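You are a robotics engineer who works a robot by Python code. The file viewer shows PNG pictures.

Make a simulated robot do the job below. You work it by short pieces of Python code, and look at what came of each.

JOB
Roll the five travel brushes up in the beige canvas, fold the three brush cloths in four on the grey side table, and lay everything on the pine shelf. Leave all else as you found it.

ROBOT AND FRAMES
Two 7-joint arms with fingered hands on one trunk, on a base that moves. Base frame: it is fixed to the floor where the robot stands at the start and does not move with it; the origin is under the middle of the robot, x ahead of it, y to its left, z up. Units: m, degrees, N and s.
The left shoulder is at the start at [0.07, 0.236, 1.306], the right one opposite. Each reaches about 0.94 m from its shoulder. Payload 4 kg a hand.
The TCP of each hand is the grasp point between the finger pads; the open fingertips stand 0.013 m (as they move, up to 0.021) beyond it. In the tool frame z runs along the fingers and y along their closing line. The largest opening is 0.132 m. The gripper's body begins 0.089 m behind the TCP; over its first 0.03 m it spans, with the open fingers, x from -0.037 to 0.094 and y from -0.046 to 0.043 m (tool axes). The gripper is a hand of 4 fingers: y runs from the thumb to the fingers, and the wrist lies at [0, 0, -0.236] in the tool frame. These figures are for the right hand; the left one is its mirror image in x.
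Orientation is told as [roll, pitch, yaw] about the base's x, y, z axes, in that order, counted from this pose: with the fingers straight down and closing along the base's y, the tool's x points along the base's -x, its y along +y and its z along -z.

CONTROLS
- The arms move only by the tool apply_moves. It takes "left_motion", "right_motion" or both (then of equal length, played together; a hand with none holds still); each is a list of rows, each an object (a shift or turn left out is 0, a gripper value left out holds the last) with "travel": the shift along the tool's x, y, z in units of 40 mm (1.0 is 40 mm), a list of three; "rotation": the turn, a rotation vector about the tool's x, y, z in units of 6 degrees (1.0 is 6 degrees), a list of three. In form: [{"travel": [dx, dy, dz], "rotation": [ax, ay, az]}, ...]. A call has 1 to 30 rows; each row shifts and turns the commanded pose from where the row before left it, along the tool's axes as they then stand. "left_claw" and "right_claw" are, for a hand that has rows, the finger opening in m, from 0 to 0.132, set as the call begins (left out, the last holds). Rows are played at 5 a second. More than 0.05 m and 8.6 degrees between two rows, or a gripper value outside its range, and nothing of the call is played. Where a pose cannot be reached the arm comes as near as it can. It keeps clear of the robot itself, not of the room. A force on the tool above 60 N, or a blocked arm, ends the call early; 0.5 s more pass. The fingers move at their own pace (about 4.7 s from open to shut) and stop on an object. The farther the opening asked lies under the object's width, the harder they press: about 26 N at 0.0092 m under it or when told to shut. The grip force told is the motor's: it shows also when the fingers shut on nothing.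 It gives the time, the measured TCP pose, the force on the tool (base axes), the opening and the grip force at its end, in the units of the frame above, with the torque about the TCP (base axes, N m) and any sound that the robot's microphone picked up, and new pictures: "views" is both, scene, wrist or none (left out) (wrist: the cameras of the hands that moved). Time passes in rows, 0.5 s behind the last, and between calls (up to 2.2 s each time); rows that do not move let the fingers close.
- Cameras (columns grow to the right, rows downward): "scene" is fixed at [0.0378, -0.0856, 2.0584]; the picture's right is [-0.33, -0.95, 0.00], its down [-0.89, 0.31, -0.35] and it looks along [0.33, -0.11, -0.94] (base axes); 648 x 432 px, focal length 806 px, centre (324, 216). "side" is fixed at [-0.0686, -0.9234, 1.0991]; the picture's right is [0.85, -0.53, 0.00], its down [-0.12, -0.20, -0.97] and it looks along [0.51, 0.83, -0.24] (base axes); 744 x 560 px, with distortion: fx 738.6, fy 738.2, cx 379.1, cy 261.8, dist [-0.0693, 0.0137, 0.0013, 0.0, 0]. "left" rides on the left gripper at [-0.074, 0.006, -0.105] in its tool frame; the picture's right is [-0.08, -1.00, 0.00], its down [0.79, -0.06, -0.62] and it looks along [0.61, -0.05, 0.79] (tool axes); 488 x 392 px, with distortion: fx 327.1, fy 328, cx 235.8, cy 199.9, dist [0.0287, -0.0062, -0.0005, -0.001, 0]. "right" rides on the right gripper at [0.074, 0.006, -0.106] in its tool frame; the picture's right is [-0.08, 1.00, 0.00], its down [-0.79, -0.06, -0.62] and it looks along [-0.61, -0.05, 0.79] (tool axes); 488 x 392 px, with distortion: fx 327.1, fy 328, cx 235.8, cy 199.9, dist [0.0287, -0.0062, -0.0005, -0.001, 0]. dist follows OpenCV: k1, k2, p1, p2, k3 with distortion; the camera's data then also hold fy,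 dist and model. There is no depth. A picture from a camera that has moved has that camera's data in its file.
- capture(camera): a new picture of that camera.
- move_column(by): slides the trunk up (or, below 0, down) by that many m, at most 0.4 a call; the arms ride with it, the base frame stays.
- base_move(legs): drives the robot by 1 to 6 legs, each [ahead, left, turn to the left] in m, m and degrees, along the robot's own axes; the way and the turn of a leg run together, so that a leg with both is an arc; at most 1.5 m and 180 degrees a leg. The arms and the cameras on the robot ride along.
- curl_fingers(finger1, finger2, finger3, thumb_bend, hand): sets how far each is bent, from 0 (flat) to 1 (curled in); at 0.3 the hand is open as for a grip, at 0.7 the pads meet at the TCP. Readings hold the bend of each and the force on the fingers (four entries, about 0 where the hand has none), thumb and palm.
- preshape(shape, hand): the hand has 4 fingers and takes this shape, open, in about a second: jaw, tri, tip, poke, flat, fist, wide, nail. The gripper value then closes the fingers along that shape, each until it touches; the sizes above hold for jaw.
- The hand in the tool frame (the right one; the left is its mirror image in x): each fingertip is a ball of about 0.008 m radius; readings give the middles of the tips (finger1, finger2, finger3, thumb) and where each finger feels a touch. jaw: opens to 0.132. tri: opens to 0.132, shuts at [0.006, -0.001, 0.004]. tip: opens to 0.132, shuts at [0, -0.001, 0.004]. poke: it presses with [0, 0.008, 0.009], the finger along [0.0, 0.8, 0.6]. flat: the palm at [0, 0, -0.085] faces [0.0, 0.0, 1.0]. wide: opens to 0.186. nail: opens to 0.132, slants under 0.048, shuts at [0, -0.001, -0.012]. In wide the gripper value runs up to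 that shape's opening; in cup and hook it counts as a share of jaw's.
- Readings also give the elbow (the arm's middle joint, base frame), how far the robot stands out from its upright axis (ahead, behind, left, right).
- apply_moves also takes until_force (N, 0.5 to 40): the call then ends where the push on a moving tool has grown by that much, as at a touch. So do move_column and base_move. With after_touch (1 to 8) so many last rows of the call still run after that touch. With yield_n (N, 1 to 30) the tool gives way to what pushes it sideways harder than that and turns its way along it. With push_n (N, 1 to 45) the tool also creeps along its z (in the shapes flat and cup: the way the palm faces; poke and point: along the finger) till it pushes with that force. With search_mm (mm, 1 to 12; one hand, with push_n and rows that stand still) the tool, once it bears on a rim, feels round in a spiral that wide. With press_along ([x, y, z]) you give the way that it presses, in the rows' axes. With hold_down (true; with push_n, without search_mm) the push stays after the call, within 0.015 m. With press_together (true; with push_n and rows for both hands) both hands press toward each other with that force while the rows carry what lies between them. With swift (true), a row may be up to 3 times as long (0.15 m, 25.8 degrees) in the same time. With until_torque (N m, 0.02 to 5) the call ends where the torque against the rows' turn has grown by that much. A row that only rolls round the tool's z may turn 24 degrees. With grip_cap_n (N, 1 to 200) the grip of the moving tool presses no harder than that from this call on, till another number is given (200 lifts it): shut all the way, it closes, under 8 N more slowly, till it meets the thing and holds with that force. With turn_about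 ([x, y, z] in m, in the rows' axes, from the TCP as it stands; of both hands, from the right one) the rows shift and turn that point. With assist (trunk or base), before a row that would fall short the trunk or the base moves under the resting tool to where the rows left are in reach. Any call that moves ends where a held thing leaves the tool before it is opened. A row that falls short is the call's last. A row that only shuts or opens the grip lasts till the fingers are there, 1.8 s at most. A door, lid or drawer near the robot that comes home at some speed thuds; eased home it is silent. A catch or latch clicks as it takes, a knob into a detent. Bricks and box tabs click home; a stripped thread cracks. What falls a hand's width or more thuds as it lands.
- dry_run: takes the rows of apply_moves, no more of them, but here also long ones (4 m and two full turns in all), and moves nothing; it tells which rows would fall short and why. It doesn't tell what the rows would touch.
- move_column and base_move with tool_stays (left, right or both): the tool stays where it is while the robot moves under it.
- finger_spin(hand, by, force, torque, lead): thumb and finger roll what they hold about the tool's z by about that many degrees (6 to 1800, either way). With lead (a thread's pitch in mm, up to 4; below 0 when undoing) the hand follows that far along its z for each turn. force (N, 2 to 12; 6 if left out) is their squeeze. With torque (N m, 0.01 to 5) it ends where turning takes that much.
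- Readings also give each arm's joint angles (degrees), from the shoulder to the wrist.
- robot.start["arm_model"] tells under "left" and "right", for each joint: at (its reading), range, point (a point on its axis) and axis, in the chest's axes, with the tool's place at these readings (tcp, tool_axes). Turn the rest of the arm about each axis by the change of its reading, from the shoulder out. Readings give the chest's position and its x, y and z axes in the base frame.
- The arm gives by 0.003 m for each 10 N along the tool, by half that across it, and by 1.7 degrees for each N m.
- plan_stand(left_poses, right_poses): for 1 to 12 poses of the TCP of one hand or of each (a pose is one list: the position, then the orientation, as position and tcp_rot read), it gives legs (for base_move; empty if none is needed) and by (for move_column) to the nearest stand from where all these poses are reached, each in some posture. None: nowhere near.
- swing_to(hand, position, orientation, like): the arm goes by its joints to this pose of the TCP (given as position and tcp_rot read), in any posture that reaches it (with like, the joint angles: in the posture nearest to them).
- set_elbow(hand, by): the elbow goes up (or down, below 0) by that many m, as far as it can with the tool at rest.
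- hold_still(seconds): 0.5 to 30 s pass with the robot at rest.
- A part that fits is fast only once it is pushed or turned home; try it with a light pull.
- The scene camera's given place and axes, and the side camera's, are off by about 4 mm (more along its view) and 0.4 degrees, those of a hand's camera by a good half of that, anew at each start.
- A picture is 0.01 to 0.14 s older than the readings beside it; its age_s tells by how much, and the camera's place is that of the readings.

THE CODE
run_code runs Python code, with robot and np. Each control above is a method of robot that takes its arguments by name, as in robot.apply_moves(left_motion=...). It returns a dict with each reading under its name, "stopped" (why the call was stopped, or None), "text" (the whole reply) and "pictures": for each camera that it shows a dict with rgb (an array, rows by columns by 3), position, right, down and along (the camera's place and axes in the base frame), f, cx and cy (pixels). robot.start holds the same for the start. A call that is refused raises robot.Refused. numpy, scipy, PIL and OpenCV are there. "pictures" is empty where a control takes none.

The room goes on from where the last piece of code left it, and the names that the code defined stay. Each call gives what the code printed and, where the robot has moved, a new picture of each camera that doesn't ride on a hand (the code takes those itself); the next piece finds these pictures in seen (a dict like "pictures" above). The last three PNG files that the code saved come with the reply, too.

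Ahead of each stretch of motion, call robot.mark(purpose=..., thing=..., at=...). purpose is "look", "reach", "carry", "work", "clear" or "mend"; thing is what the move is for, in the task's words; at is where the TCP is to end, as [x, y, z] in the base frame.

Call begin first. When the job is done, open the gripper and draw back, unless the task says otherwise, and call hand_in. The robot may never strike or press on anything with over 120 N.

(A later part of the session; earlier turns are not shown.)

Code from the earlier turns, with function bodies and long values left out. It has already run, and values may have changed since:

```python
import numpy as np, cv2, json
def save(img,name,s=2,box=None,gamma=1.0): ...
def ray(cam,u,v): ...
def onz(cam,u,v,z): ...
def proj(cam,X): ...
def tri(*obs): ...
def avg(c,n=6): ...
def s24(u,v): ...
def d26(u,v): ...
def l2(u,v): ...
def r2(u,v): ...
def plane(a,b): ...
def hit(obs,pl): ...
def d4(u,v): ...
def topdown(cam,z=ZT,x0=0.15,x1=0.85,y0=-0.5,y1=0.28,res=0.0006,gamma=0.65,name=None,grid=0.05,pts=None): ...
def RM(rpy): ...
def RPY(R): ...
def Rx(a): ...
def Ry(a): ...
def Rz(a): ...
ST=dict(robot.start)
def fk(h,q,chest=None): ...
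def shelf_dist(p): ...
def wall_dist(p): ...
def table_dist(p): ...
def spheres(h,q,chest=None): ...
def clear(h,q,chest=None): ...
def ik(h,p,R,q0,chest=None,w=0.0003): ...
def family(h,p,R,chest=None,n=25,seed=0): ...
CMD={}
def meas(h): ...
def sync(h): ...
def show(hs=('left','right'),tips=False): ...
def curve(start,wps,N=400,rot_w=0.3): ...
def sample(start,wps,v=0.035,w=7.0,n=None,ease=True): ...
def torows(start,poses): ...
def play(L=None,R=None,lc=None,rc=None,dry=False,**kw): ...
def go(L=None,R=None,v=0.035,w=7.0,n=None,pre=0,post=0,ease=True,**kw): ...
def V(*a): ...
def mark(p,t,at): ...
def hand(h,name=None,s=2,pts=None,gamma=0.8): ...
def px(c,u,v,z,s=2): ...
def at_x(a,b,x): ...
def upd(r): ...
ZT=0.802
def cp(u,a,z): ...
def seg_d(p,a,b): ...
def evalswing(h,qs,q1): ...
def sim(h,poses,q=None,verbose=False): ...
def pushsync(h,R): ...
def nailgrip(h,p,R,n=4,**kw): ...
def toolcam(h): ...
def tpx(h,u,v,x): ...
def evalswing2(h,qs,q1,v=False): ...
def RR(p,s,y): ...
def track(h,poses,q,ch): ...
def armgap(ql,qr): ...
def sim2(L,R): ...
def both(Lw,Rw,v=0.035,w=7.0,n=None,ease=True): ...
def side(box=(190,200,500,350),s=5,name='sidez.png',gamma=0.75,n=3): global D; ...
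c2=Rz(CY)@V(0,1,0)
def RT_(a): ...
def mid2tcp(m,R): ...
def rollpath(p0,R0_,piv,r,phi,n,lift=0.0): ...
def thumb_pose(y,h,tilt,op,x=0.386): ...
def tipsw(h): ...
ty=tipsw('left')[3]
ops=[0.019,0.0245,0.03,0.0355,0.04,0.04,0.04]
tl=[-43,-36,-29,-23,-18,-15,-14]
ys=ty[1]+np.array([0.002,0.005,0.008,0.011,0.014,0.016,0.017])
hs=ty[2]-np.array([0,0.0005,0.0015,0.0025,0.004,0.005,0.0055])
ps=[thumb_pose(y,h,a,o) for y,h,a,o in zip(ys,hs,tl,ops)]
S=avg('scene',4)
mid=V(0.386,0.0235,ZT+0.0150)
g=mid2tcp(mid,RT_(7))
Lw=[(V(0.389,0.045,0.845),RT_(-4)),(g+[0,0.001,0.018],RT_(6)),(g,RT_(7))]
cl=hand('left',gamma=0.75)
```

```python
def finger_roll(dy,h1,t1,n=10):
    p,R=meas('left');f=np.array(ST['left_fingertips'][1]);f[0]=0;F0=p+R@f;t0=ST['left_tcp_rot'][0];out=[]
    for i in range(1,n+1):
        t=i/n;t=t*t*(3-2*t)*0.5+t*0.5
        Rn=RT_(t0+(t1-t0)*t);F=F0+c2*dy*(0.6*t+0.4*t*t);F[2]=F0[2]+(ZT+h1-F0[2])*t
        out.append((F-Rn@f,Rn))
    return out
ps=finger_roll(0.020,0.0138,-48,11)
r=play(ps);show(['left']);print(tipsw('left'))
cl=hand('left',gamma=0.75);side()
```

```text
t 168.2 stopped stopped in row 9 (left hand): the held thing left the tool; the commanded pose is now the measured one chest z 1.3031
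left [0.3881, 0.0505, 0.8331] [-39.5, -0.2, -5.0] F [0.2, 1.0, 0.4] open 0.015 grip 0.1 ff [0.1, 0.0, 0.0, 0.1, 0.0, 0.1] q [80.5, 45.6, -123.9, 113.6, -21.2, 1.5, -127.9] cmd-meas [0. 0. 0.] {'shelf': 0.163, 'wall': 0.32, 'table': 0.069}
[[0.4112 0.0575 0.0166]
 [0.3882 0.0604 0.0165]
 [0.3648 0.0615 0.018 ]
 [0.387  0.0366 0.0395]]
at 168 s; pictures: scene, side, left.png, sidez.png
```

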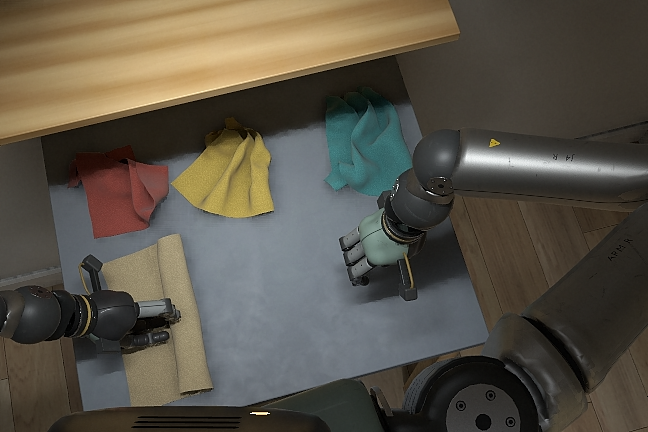

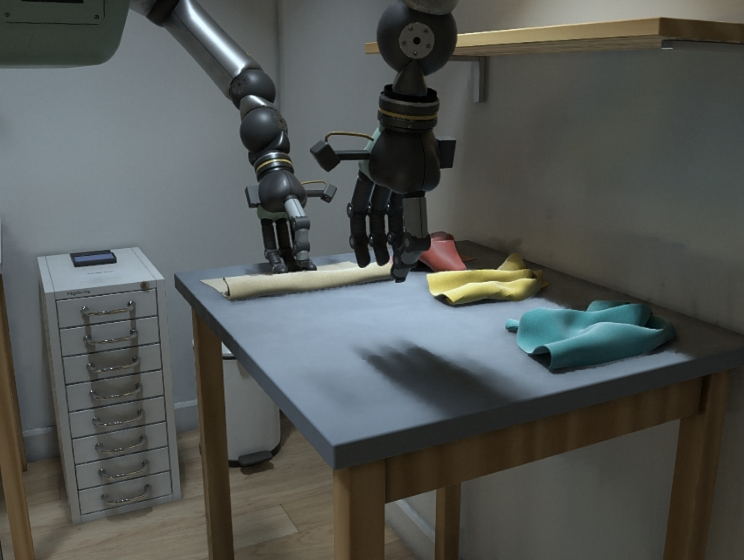

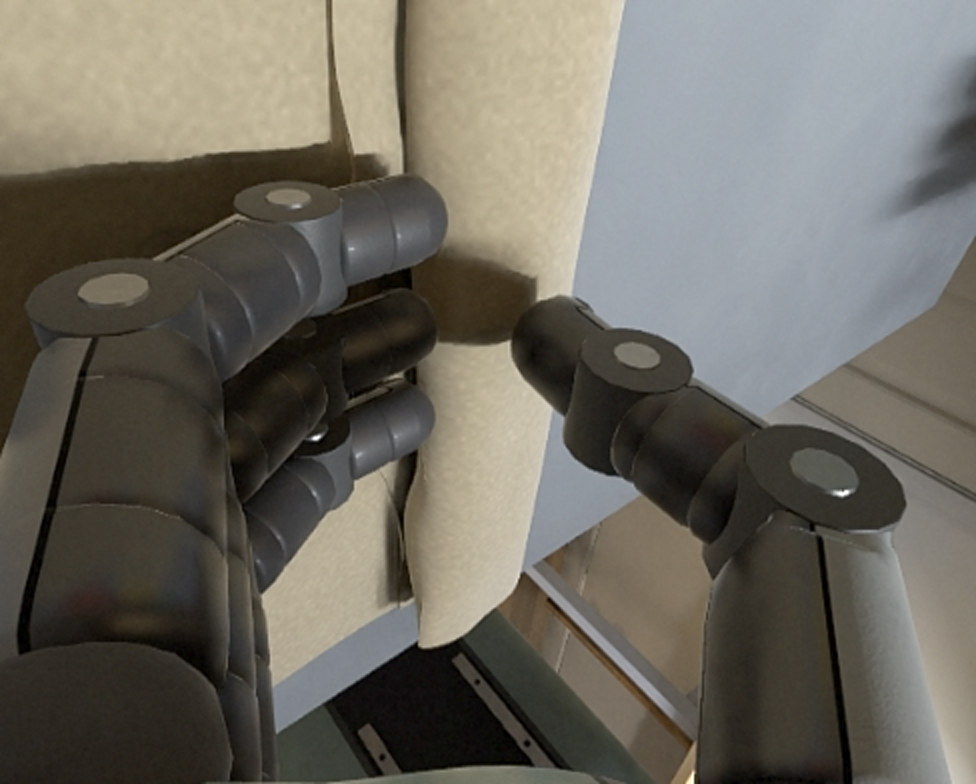

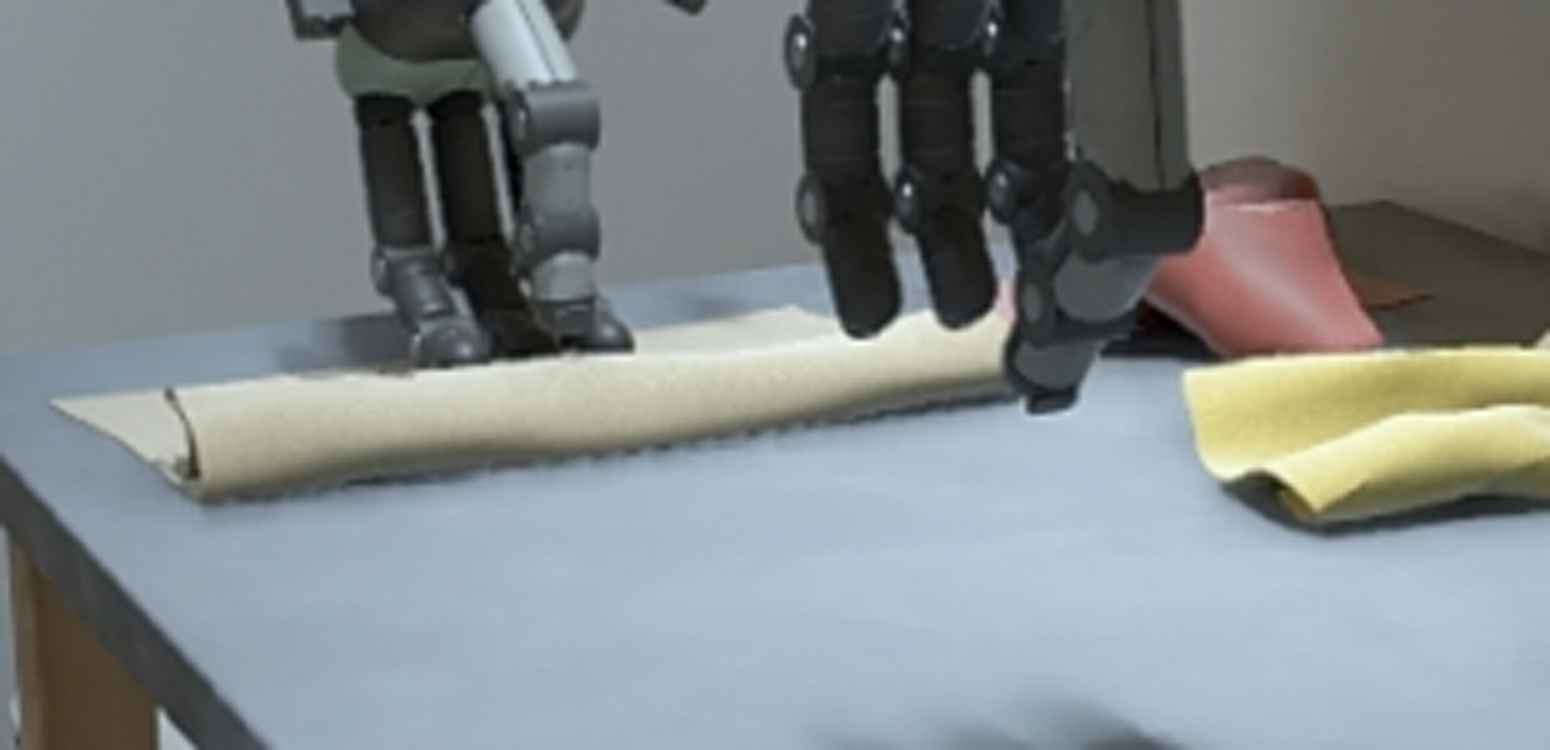

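```python
mark('mend','roll the brushes up in the beige canvas',[0.381,-0.038,0.845])
RP=RT_(-59)
st=V(0.381,-0.038,ZT+0.050)
Lw=[(V(0.388,0.045,0.858),RT_(-48)),(st+[0,0.015,0.012],RP),(st,RP)]
sim('left',sample(CMD['left'],Lw))
r=go(L=Lw,v=0.025);show(['left']);print(tipsw('left'))
r=go(L=[(st-[0,0,0.012],RP)],n=5,ease=False,until_force=2.0);show(['left']);print(tipsw('left'))
CMD['left']=(CMD['left'][0],RP)
cl=hand('left',gamma=0.75);side()
```

```text
sim left end q [  69.   41. -119.  107.   -6.   11. -131.] err 0.0 {'shelf': 0.164, 'wall': 0.316, 'table': 0.059}
t 170.0 stopped None chest z 1.3033
left [0.3818, -0.0392, 0.8522] [-58.6, 0.2, -5.2] F [1.2, 1.8, 0.9] open 0.0129 grip 0.1 ff [0.0, 0.1, 0.0, 0.0, 0.1, 0.0] q [69.0, 41.2, -118.1, 107.4, -6.8, 11.0, -131.0] cmd-meas [-0.8  1.2 -0.2] {'shelf': 0.185, 'wall': 0.319, 'table': 0.06}
[[ 0.4052 -0.0382  0.0358]
 [ 0.3819 -0.036   0.0359]
 [ 0.359  -0.0341  0.0365]
 [ 0.3811 -0.0505  0.0617]]
t 171.4 stopped stopped in row 4 (left hand): the force on the tool changed by as much as was asked; the commanded pose now lies on the row's line, as far along as the tool got chest z 1.3033
left [0.3817, -0.0382, 0.8474] [-58.5, 0.2, -5.1] F [1.0, 1.2, 1.5] open 0.0126 grip 0.2 ff [0.0, 0.0, 0.1, 0.0, 0.0, 0.0] q [68.6, 41.0, -118.1, 106.8, -6.7, 11.1, -131.3] cmd-meas [0. 0. 0.] {'shelf': 0.186, 'wall': 0.318, 'table': 0.057}
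[[ 0.4051 -0.0371  0.031 ]
 [ 0.3818 -0.0349  0.0311]
 [ 0.3589 -0.0331  0.0317]
 [ 0.381  -0.0495  0.0569]]
at 171 s; pictures: scene, side, left.png, sidez.png
```

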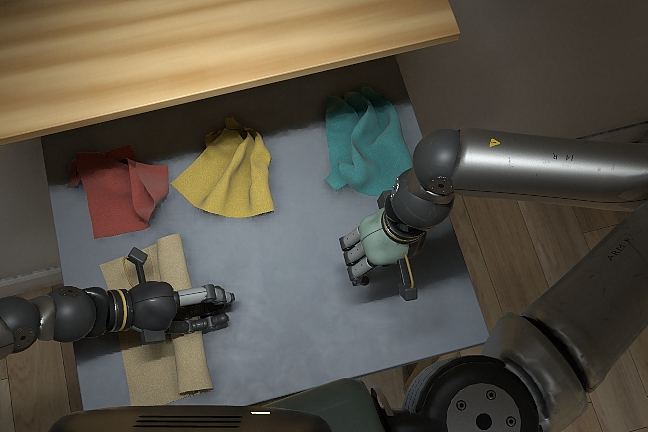

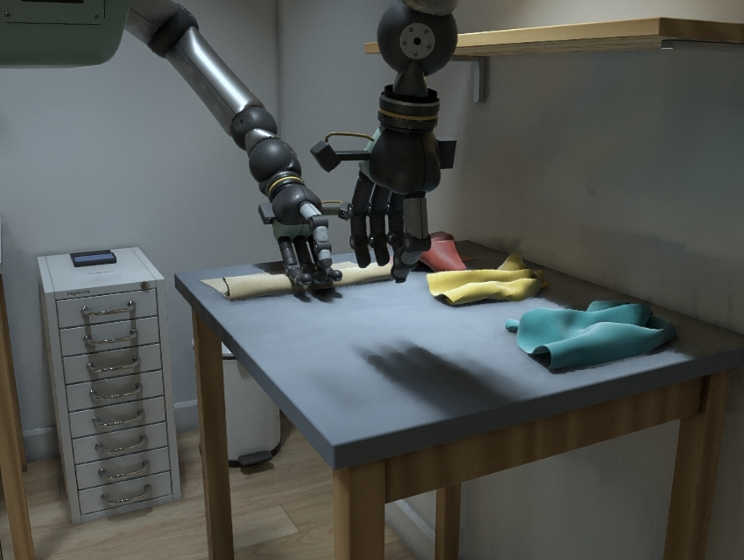

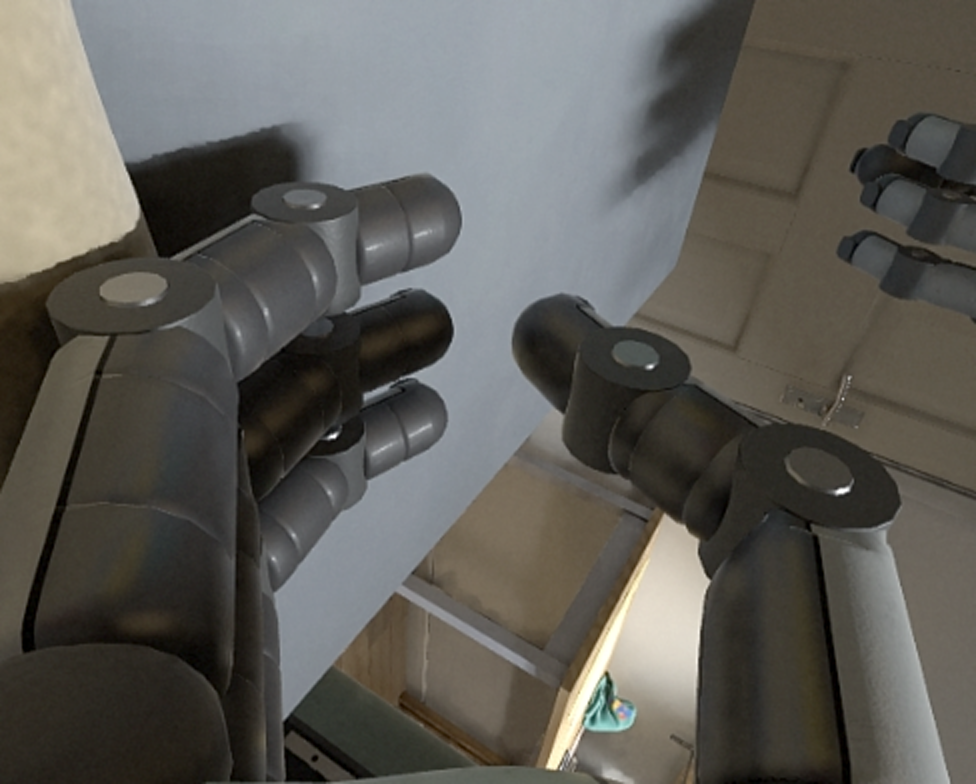

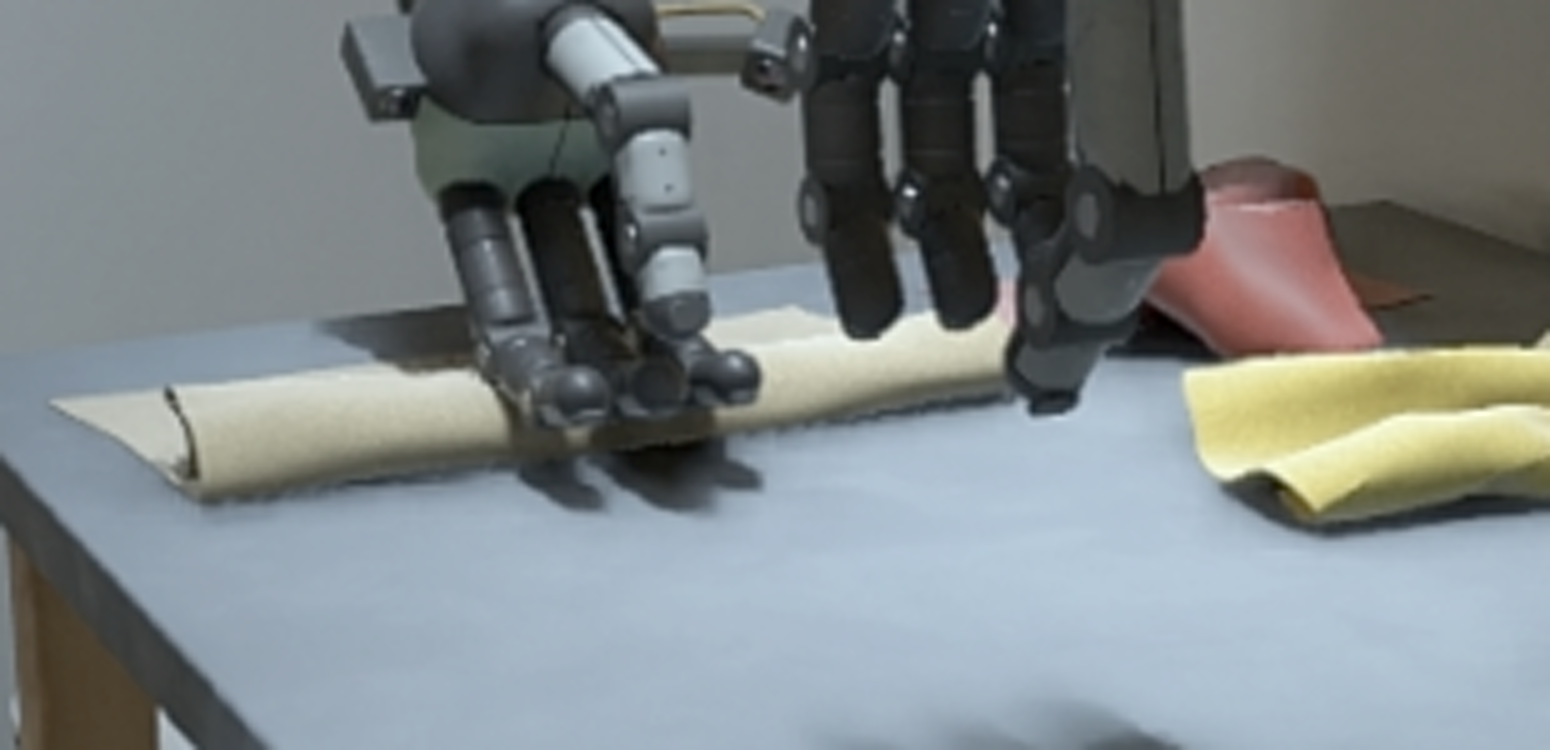

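```python
mark('work','roll the brushes up in the beige canvas',[0.395,0.12,0.845])
dn=(RP.T@V(0,0,-1)).round(4).tolist()
r=go(L=[(CMD['left'][0]+0.05*c2,RP)],n=9,push_n=2.5,press_along=dn);pushsync('left',RP);show(['left']);print(tipsw('left'))
cl=hand('left',gamma=0.75);side()
S=avg('scene',3);topdown(S,z=0.812,name='top.png',x0=0.22,x1=0.56,y0=-0.08,y1=0.24,res=0.0004,grid=0.02);
```

```text
t 173.7 stopped None chest z 1.3033
left [0.3854, 0.0114, 0.8471] [-58.8, 0.0, -5.1] F [0.6, 0.5, 2.5] open 0.0117 grip 0.1 ff [0.0, 0.0, 0.1, 0.0, 0.0, 0.1] q [69.6, 47.4, -119.4, 107.1, -7.3, 16.5, -134.6] cmd-meas [0. 0. 0.] {'shelf': 0.202, 'wall': 0.319, 'table': 0.055}
[[4.092e-01 1.160e-02 3.070e-02]
 [3.856e-01 1.460e-02 3.080e-02]
 [3.627e-01 1.640e-02 3.130e-02]
 [3.847e-01 1.000e-04 5.660e-02]]
at 174 s; pictures: scene, side, left.png, sidez.png, top.png
```

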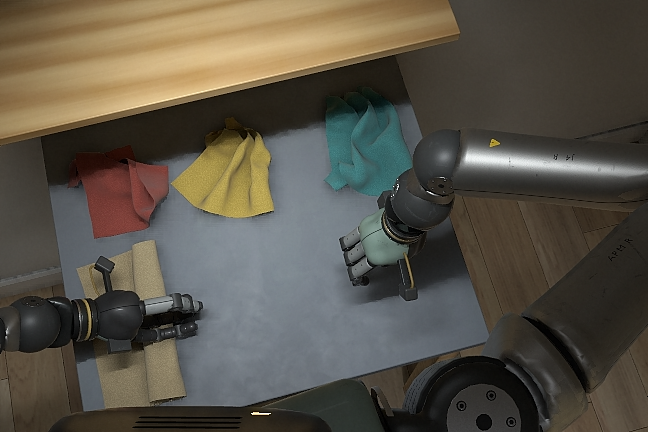

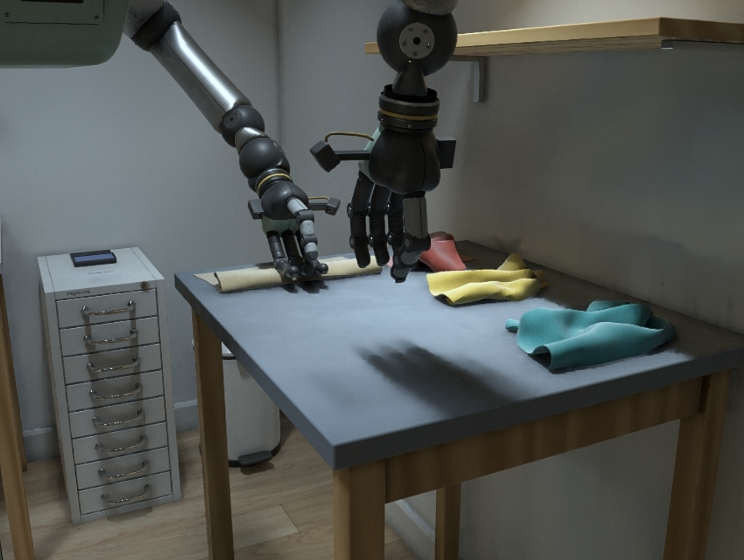

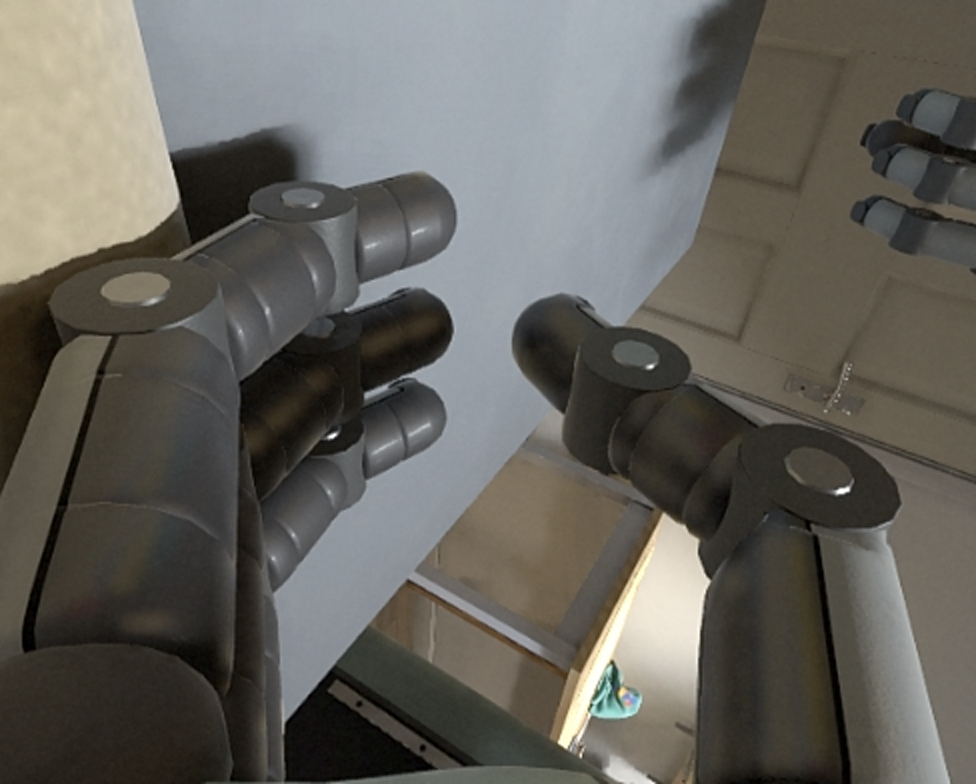

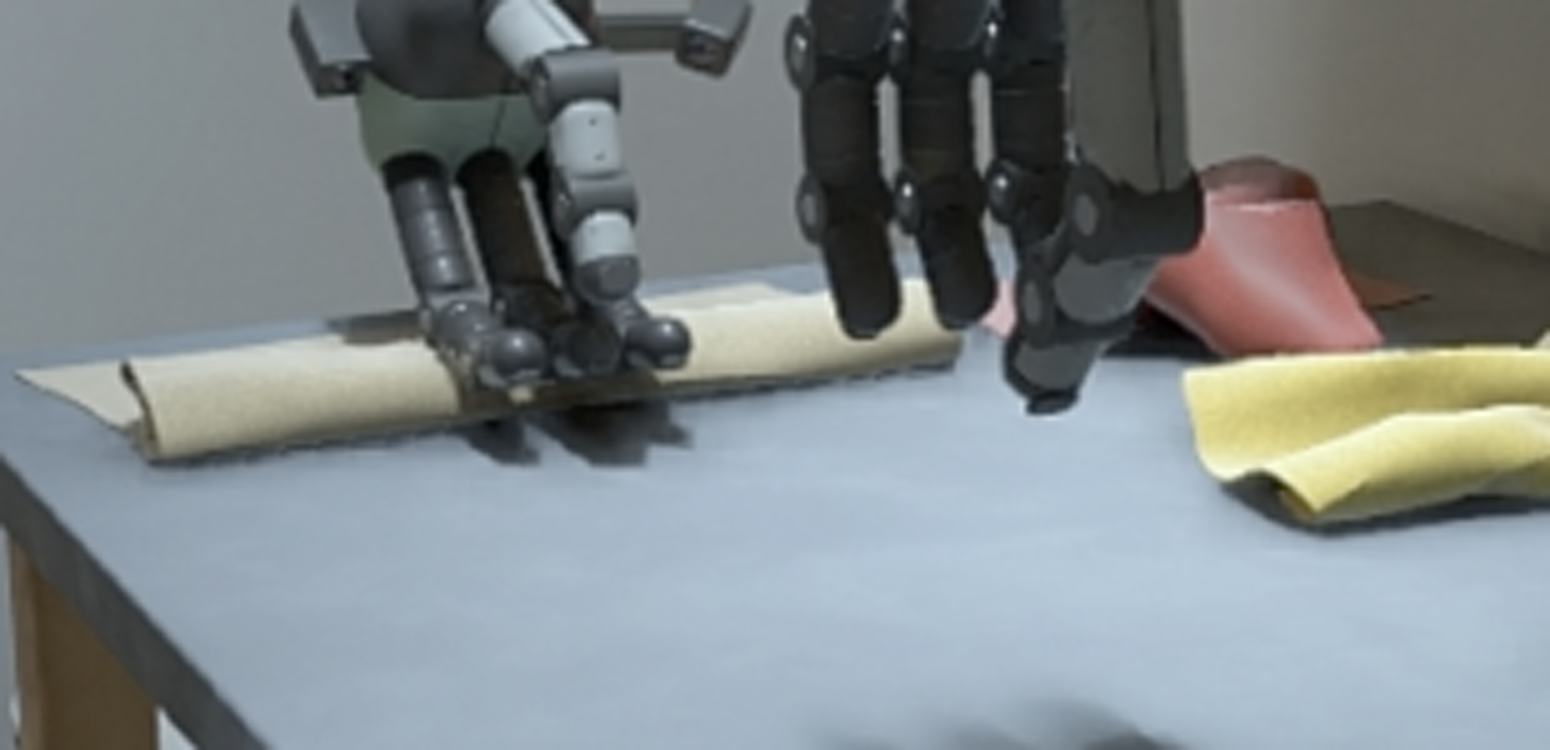

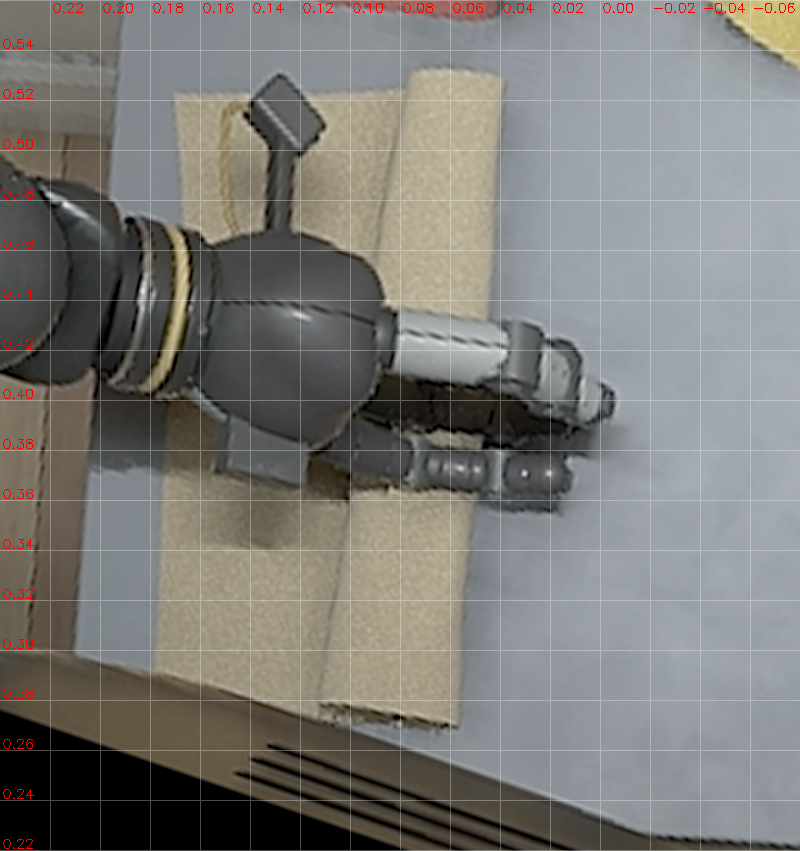

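```python
mark('mend','roll the brushes up in the beige canvas',[0.387,0.07,0.818])
mid=V(0.387,0.0695,ZT+0.0128);g=mid2tcp(mid,RT_(3))
Lw=[(V(0.386,0.018,0.862),RT_(-48)),(g+[0,-0.008,0.035],RT_(-10)),(g+[0,0,0.015],RT_(2)),(g,RT_(3))]
r=go(L=Lw,v=0.02,w=7,lc=0.06);show(['left']);print(tipsw('left'))
cl=hand('left',gamma=0.75,name='l1.png')
g=mid2tcp(V(0.387,0.0695,ZT+0.0112),RT_(1))
r=go(L=[(g,RT_(1))],n=1,post=8,lc=0.0,grip_cap_n=5);show(['left']);print(tipsw('left'))
cl=hand('left',gamma=0.75);side(box=(170,200,480,350))
```

```text
t 176.7 stopped None chest z 1.3041
left [0.3871, 0.07, 0.8188] [2.9, 0.1, -5.1] F [-0.9, 0.5, -0.6] open 0.0597 grip 0.1 ff [0.1, 0.0, 0.0, 0.0, 0.0, 0.0] q [89.4, 13.6, -123.4, 110.5, -61.3, -11.8, -90.8] cmd-meas [-0.   0.3  0. ] {'shelf': 0.126, 'wall': 0.323, 'table': 0.08}
[[0.4134 0.1054 0.0145]
 [0.3901 0.1075 0.0138]
 [0.3679 0.1099 0.0137]
 [0.3836 0.0305 0.0109]]
t 178.9 stopped None chest z 1.3041
left [0.3872, 0.0698, 0.8179] [1.4, 0.1, -5.0] F [-0.2, 1.8, 1.6] open 0.0255 grip 0.0 ff [0.0, 0.1, 0.0, 0.0, 0.1, 0.1] q [89.2, 15.1, -123.4, 111.0, -59.8, -12.3, -92.1] cmd-meas [-0.1  0.6 -0.7] {'shelf': 0.126, 'wall': 0.322, 'table': 0.079}
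[[0.4116 0.0836 0.0105]
 [0.3883 0.086  0.0106]
 [0.3658 0.089  0.0108]
 [0.3849 0.0389 0.0098]]
at 180 s; pictures: scene, side, l1.png, left.png, sidez.png
```

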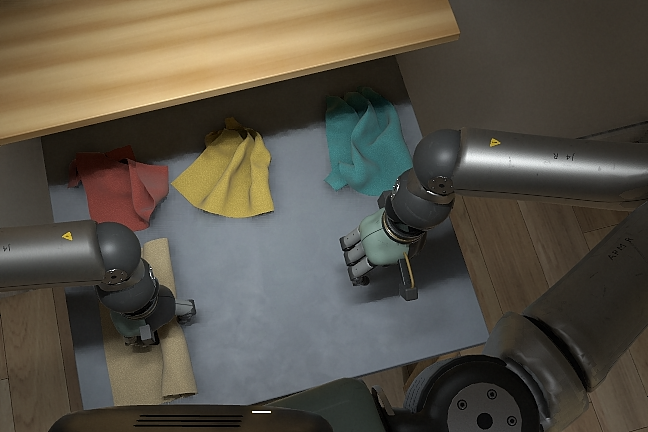

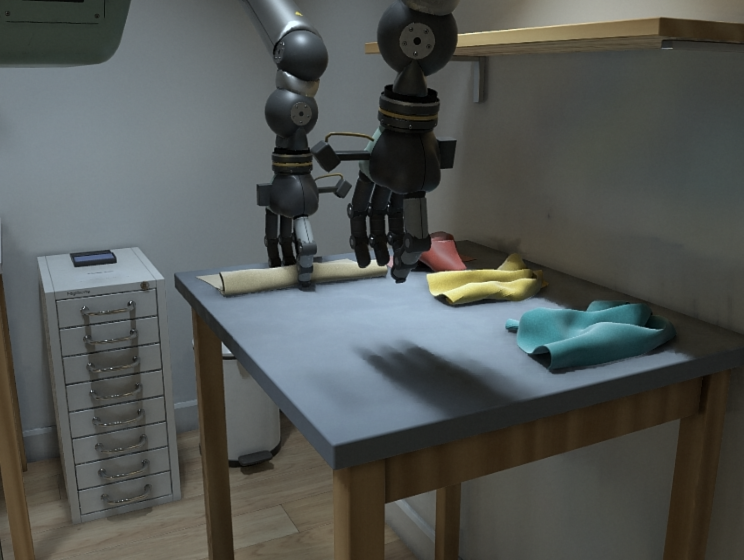

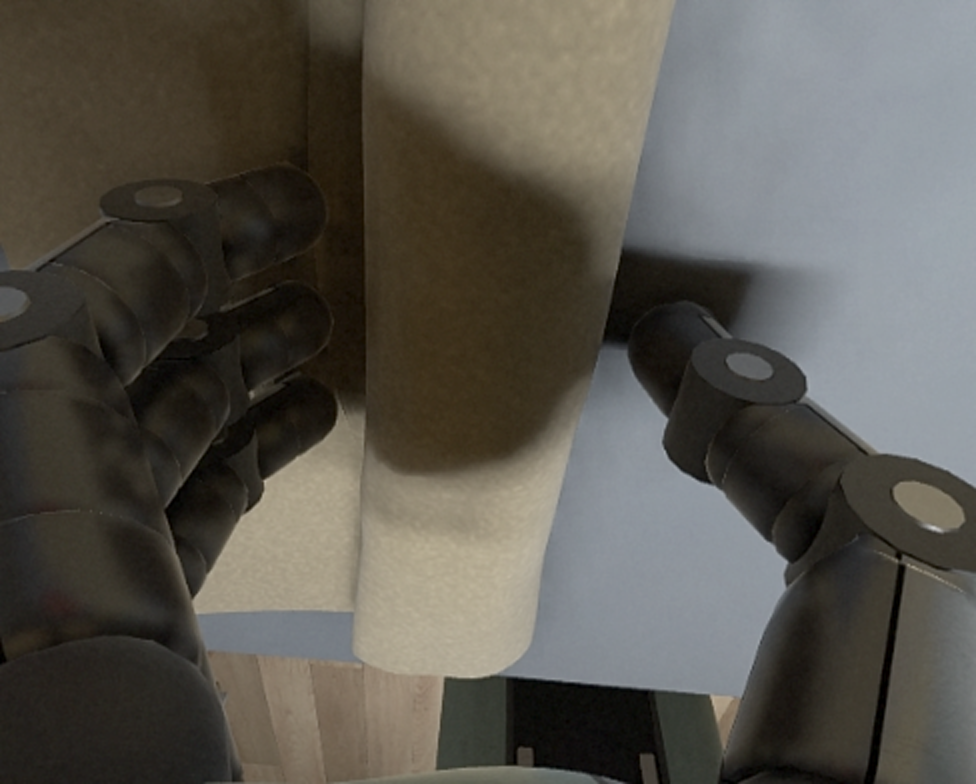

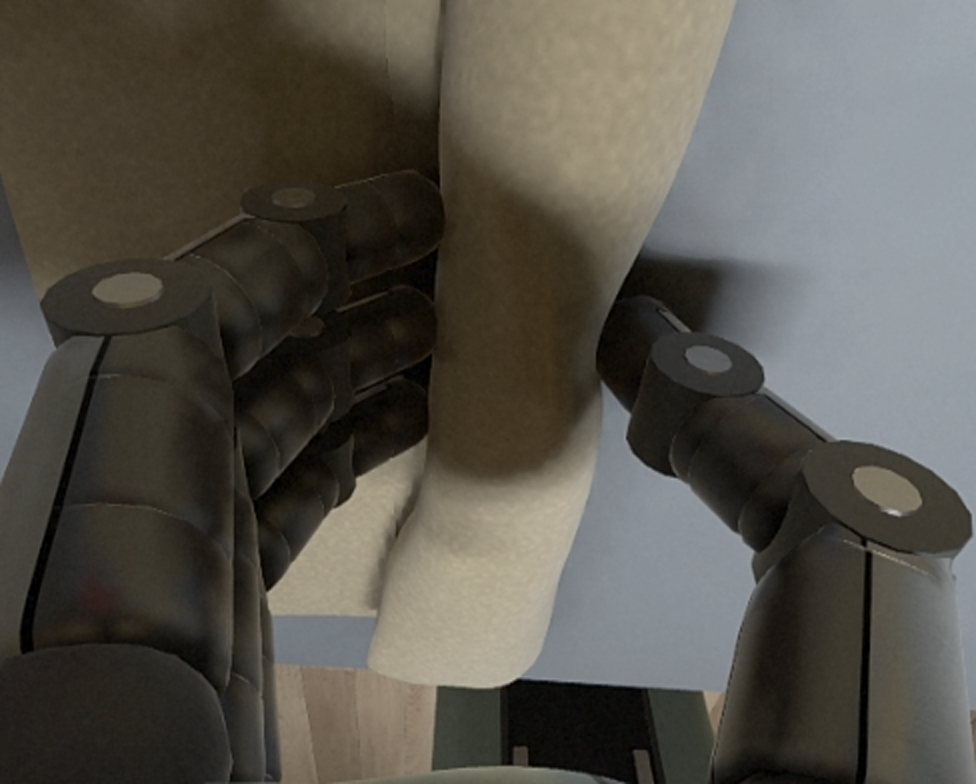

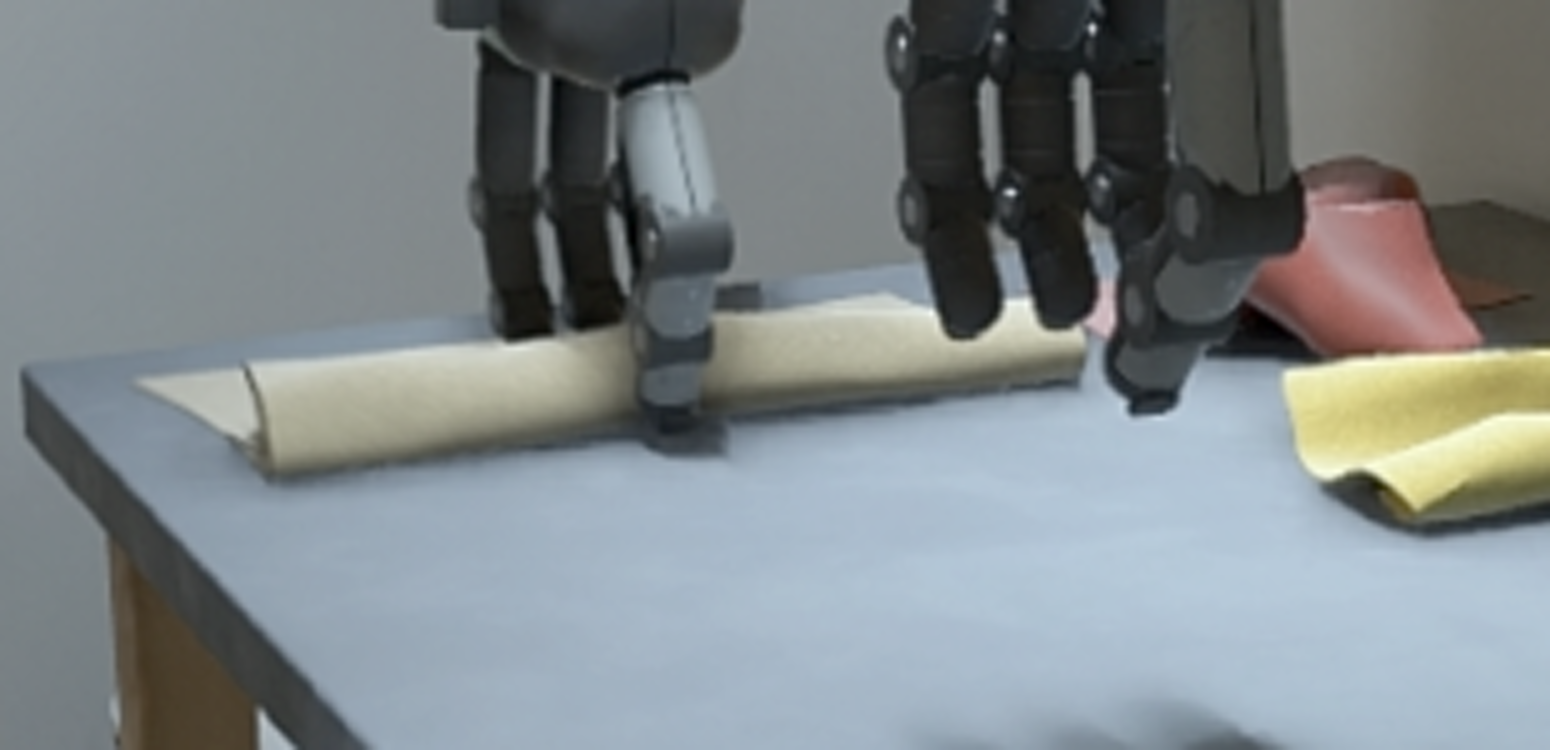

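```python
show()
c=hand('left','l.png')
```

```text
t 178.9 stopped None chest z 1.3041
left [0.3872, 0.0698, 0.8179] [1.4, 0.1, -5.0] F [-0.2, 1.8, 1.6] open 0.0255 grip 0.0 ff [0.0, 0.1, 0.0, 0.0, 0.1, 0.1] q [89.2, 15.1, -123.4, 111.0, -59.8, -12.3, -92.1] cmd-meas [-0.1  0.6 -0.7] {'shelf': 0.126, 'wall': 0.322, 'table': 0.079}
right [0.3495, -0.2693, 0.9104] [12.1, -0.1, -5.1] F [0.0, 0.3, 0.1] open 0.0216 grip 0.1 ff [0.0, 0.0, 0.0, 0.1, 0.0, 0.1] q [99.0, 73.1, -120.3, 134.0, -61.2, -7.5, 61.3] cmd-meas [ 0.5 -0.7 -0.4] {'shelf': 0.153, 'wall': 0.38, 'table': 0.17}
at 180 s; pictures: l.png
```

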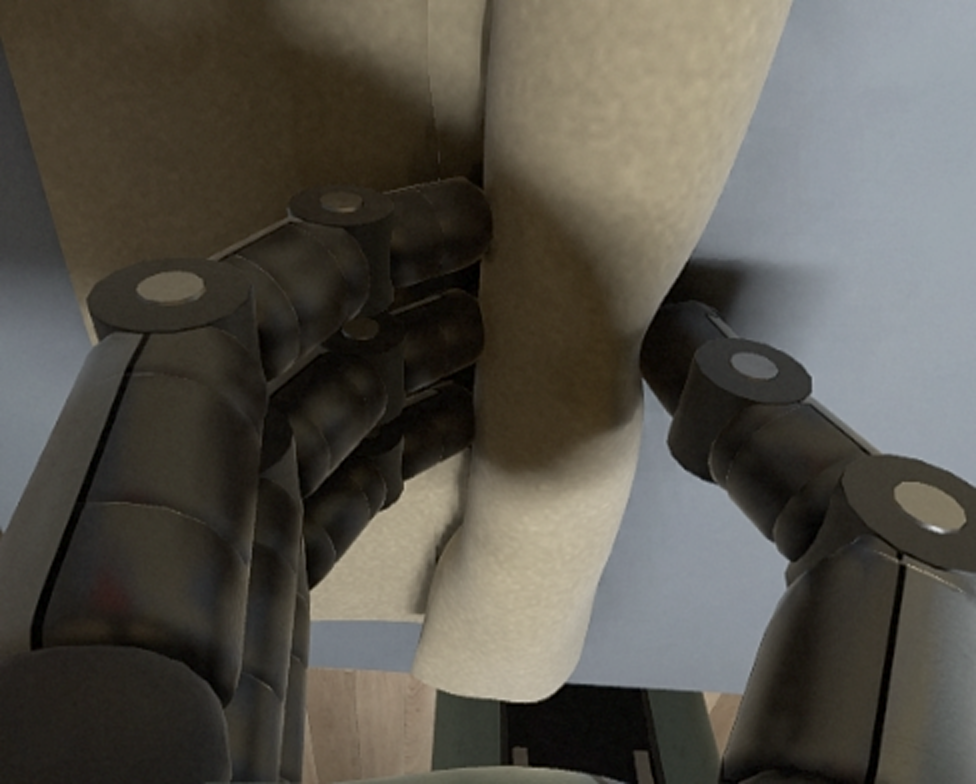

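```python
mark('work','beige canvas roll',list(CMD['left'][0]))
r=play(L=[CMD['left']]*4,lc=0.0,grip_cap_n=5)
show(('left',),True);print(tipsw('left'))
c=hand('left','l.png')
S=avg('scene',3)
topdown(S,ZT+0.01,0.2,0.62,-0.1,0.26,0.0004,name='td.png')
side()
```

```text
t 181.9 stopped None chest z 1.3042
left [0.3876, 0.0693, 0.8169] [1.4, 0.1, -5.0] F [-0.5, 1.4, 2.9] open 0.03 grip 5.4 ff [0.1, 0.4, 0.2, 0.0, 0.3, 0.1] q [89.0, 15.1, -123.4, 110.8, -59.7, -12.4, -92.2] cmd-meas [-0.5  1.1  0.3] {'shelf': 0.125, 'wall': 0.322, 'table': 0.078}
   tips [[-0.0226, 0.0071, 0.0041], [-0.0011, 0.0063, 0.0061], [0.0231, 0.0058, 0.0049], [0.0005, -0.0412, 0.0046]] bend [0.7, 0.71, 0.71, 0.51]
[[0.4107 0.0745 0.0109]
 [0.3892 0.0756 0.009 ]
 [0.3651 0.0772 0.0102]
 [0.3835 0.0284 0.0093]]
at 182 s; pictures: scene, side, l.png, td.png, sidez.png
```

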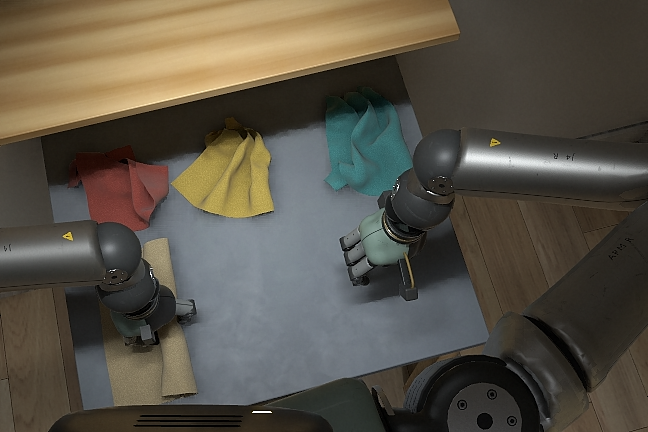

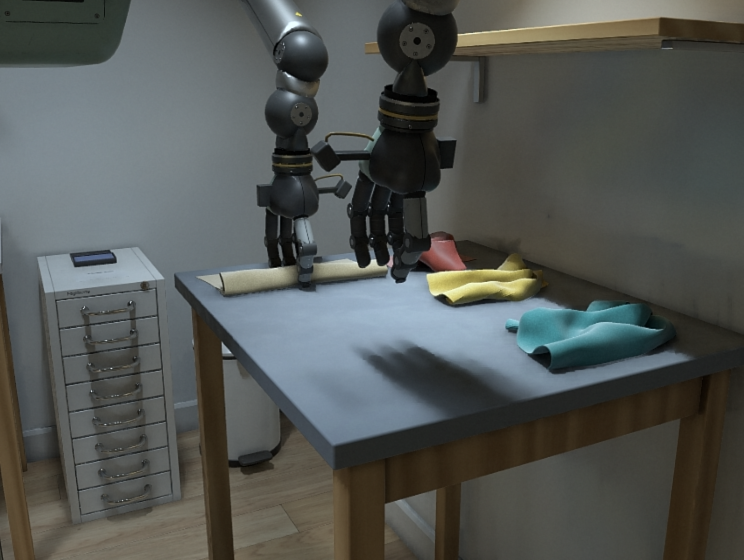

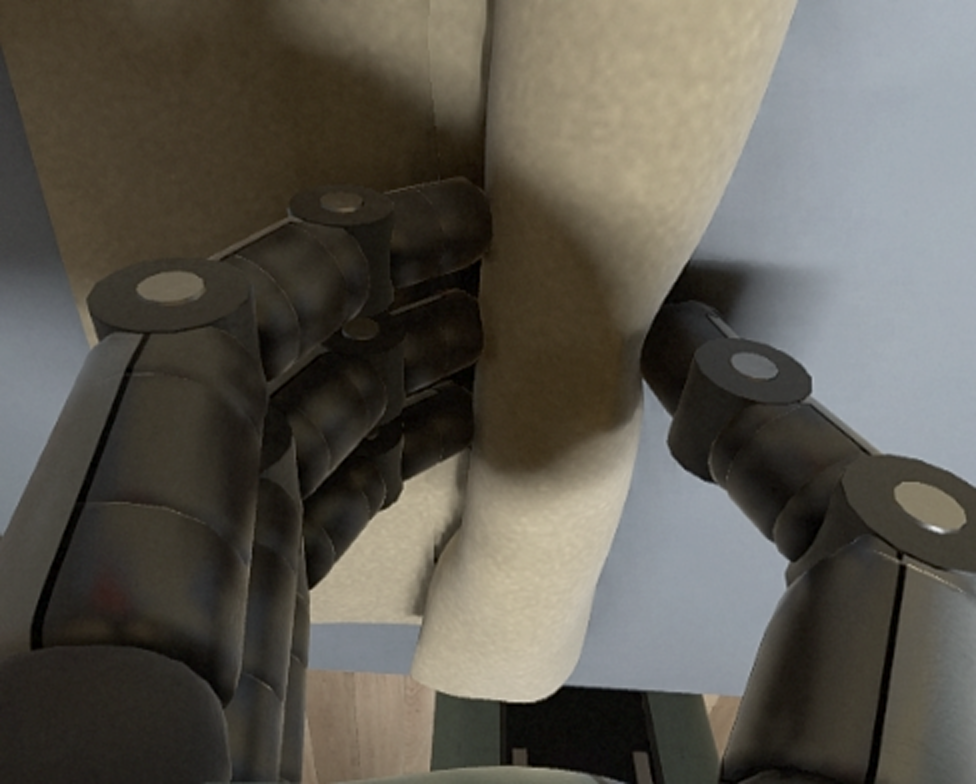

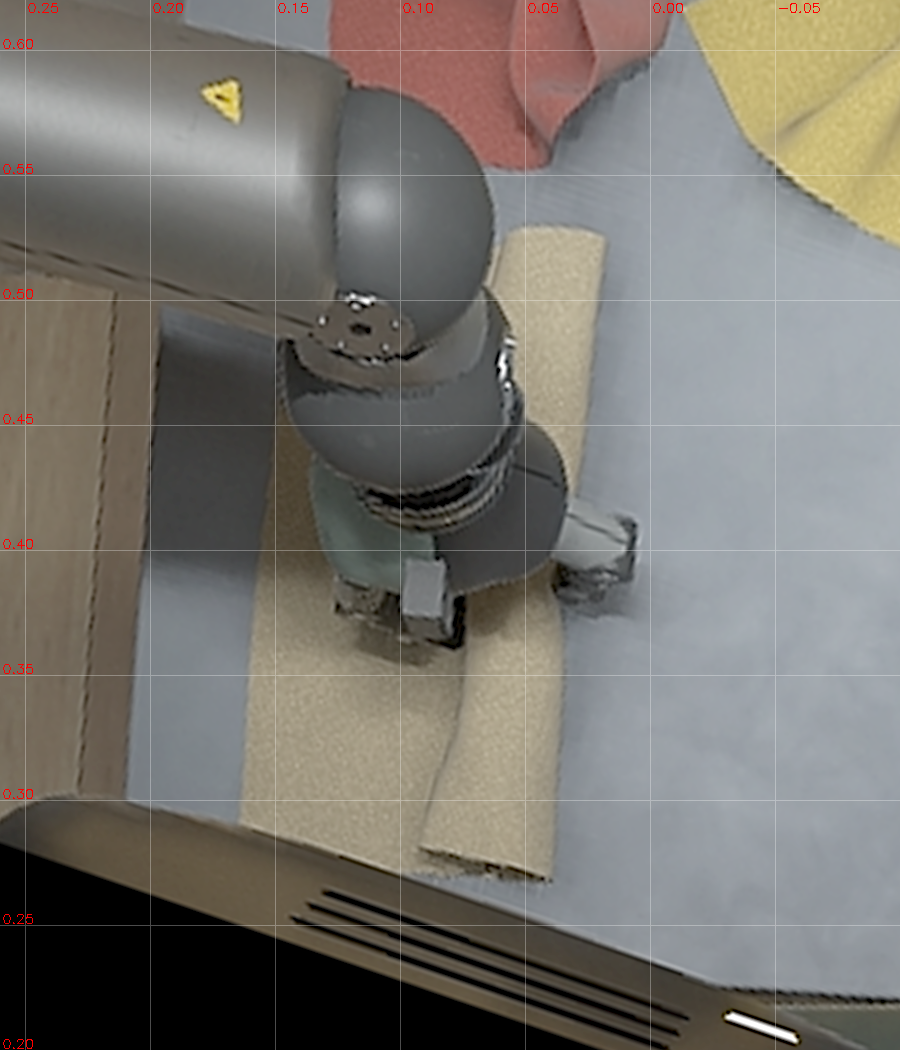

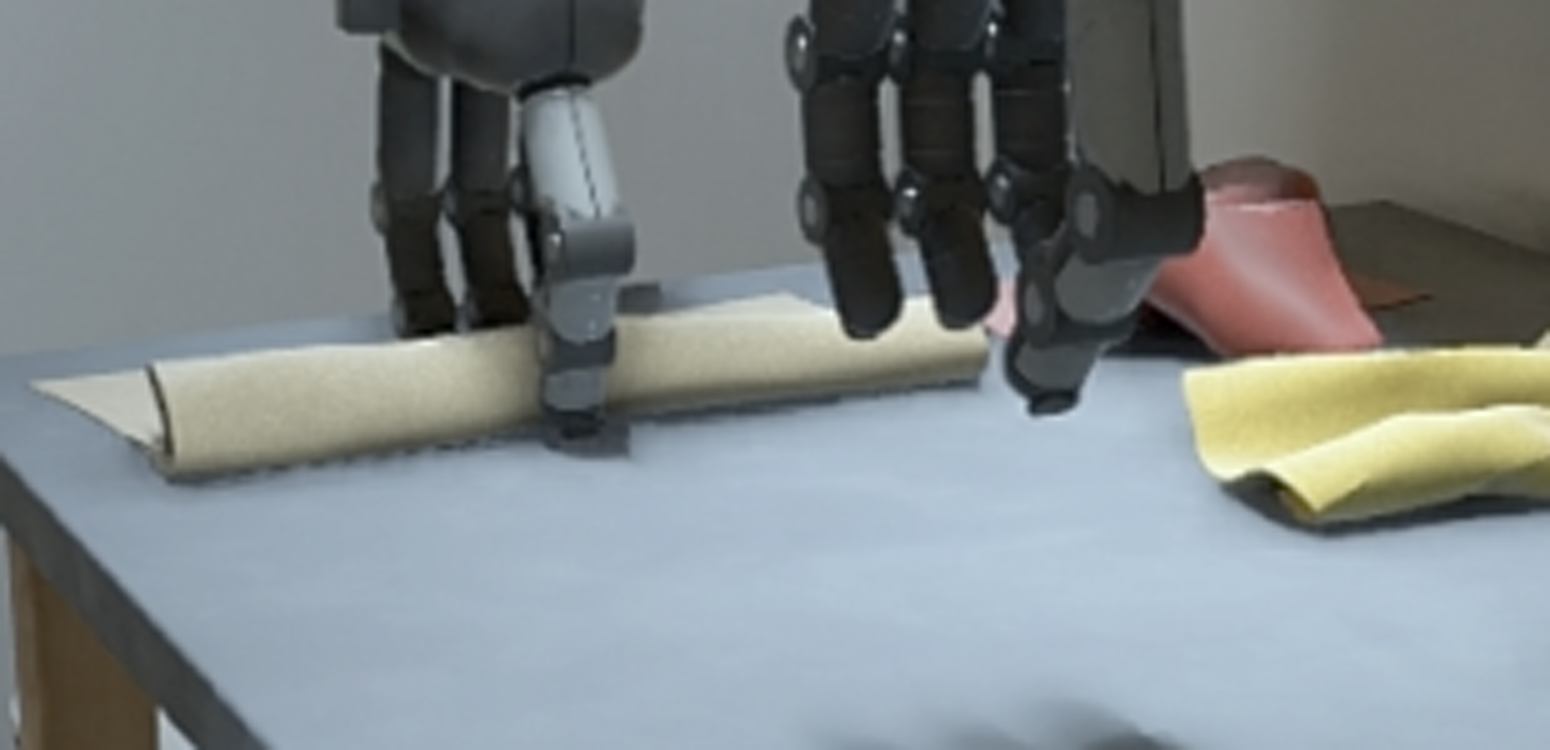

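```python
sync('left')
P=finger_roll(-0.014,0.017,-50,12)
sim('left',P)
mark('work','beige canvas roll',list(P[-1][0]))
r=play(L=P+[P[-1]])
show(('left',),True);print(tipsw('left'))
c=hand('left','l.png')
side((170,200,450,330),5)
```

```text
sim left end q [  74.   50. -123.  108.  -13.   14. -136.] err 0.0 {'shelf': 0.121, 'wall': 0.318, 'table': 0.048}
t 185.4 stopped None chest z 1.303
left [0.3866, 0.0628, 0.8278] [-50.1, -0.1, -5.0] F [0.9, 0.9, -0.4] open 0.0129 grip 4.9 ff [0.0, 0.0, 0.1, 0.0, 0.0, 0.1] q [74.4, 50.7, -123.1, 108.8, -13.0, 13.2, -136.0] cmd-meas [ 0.4 -0.4 -0.1] {'shelf': 0.204, 'wall': 0.321, 'table': 0.05}
   tips [[-0.0232, -0.0008, 0.0045], [-0.0003, -0.002, 0.0042], [0.0229, -0.0015, 0.0041], [-0.0003, -0.0284, 0.0029]] bend [0.73, 0.74, 0.74, 0.58]
[[0.4094 0.0568 0.0236]
 [0.3865 0.0583 0.0246]
 [0.3634 0.0607 0.0243]
 [0.3851 0.0424 0.0457]]
at 186 s; pictures: scene, side, l.png, sidez.png
```

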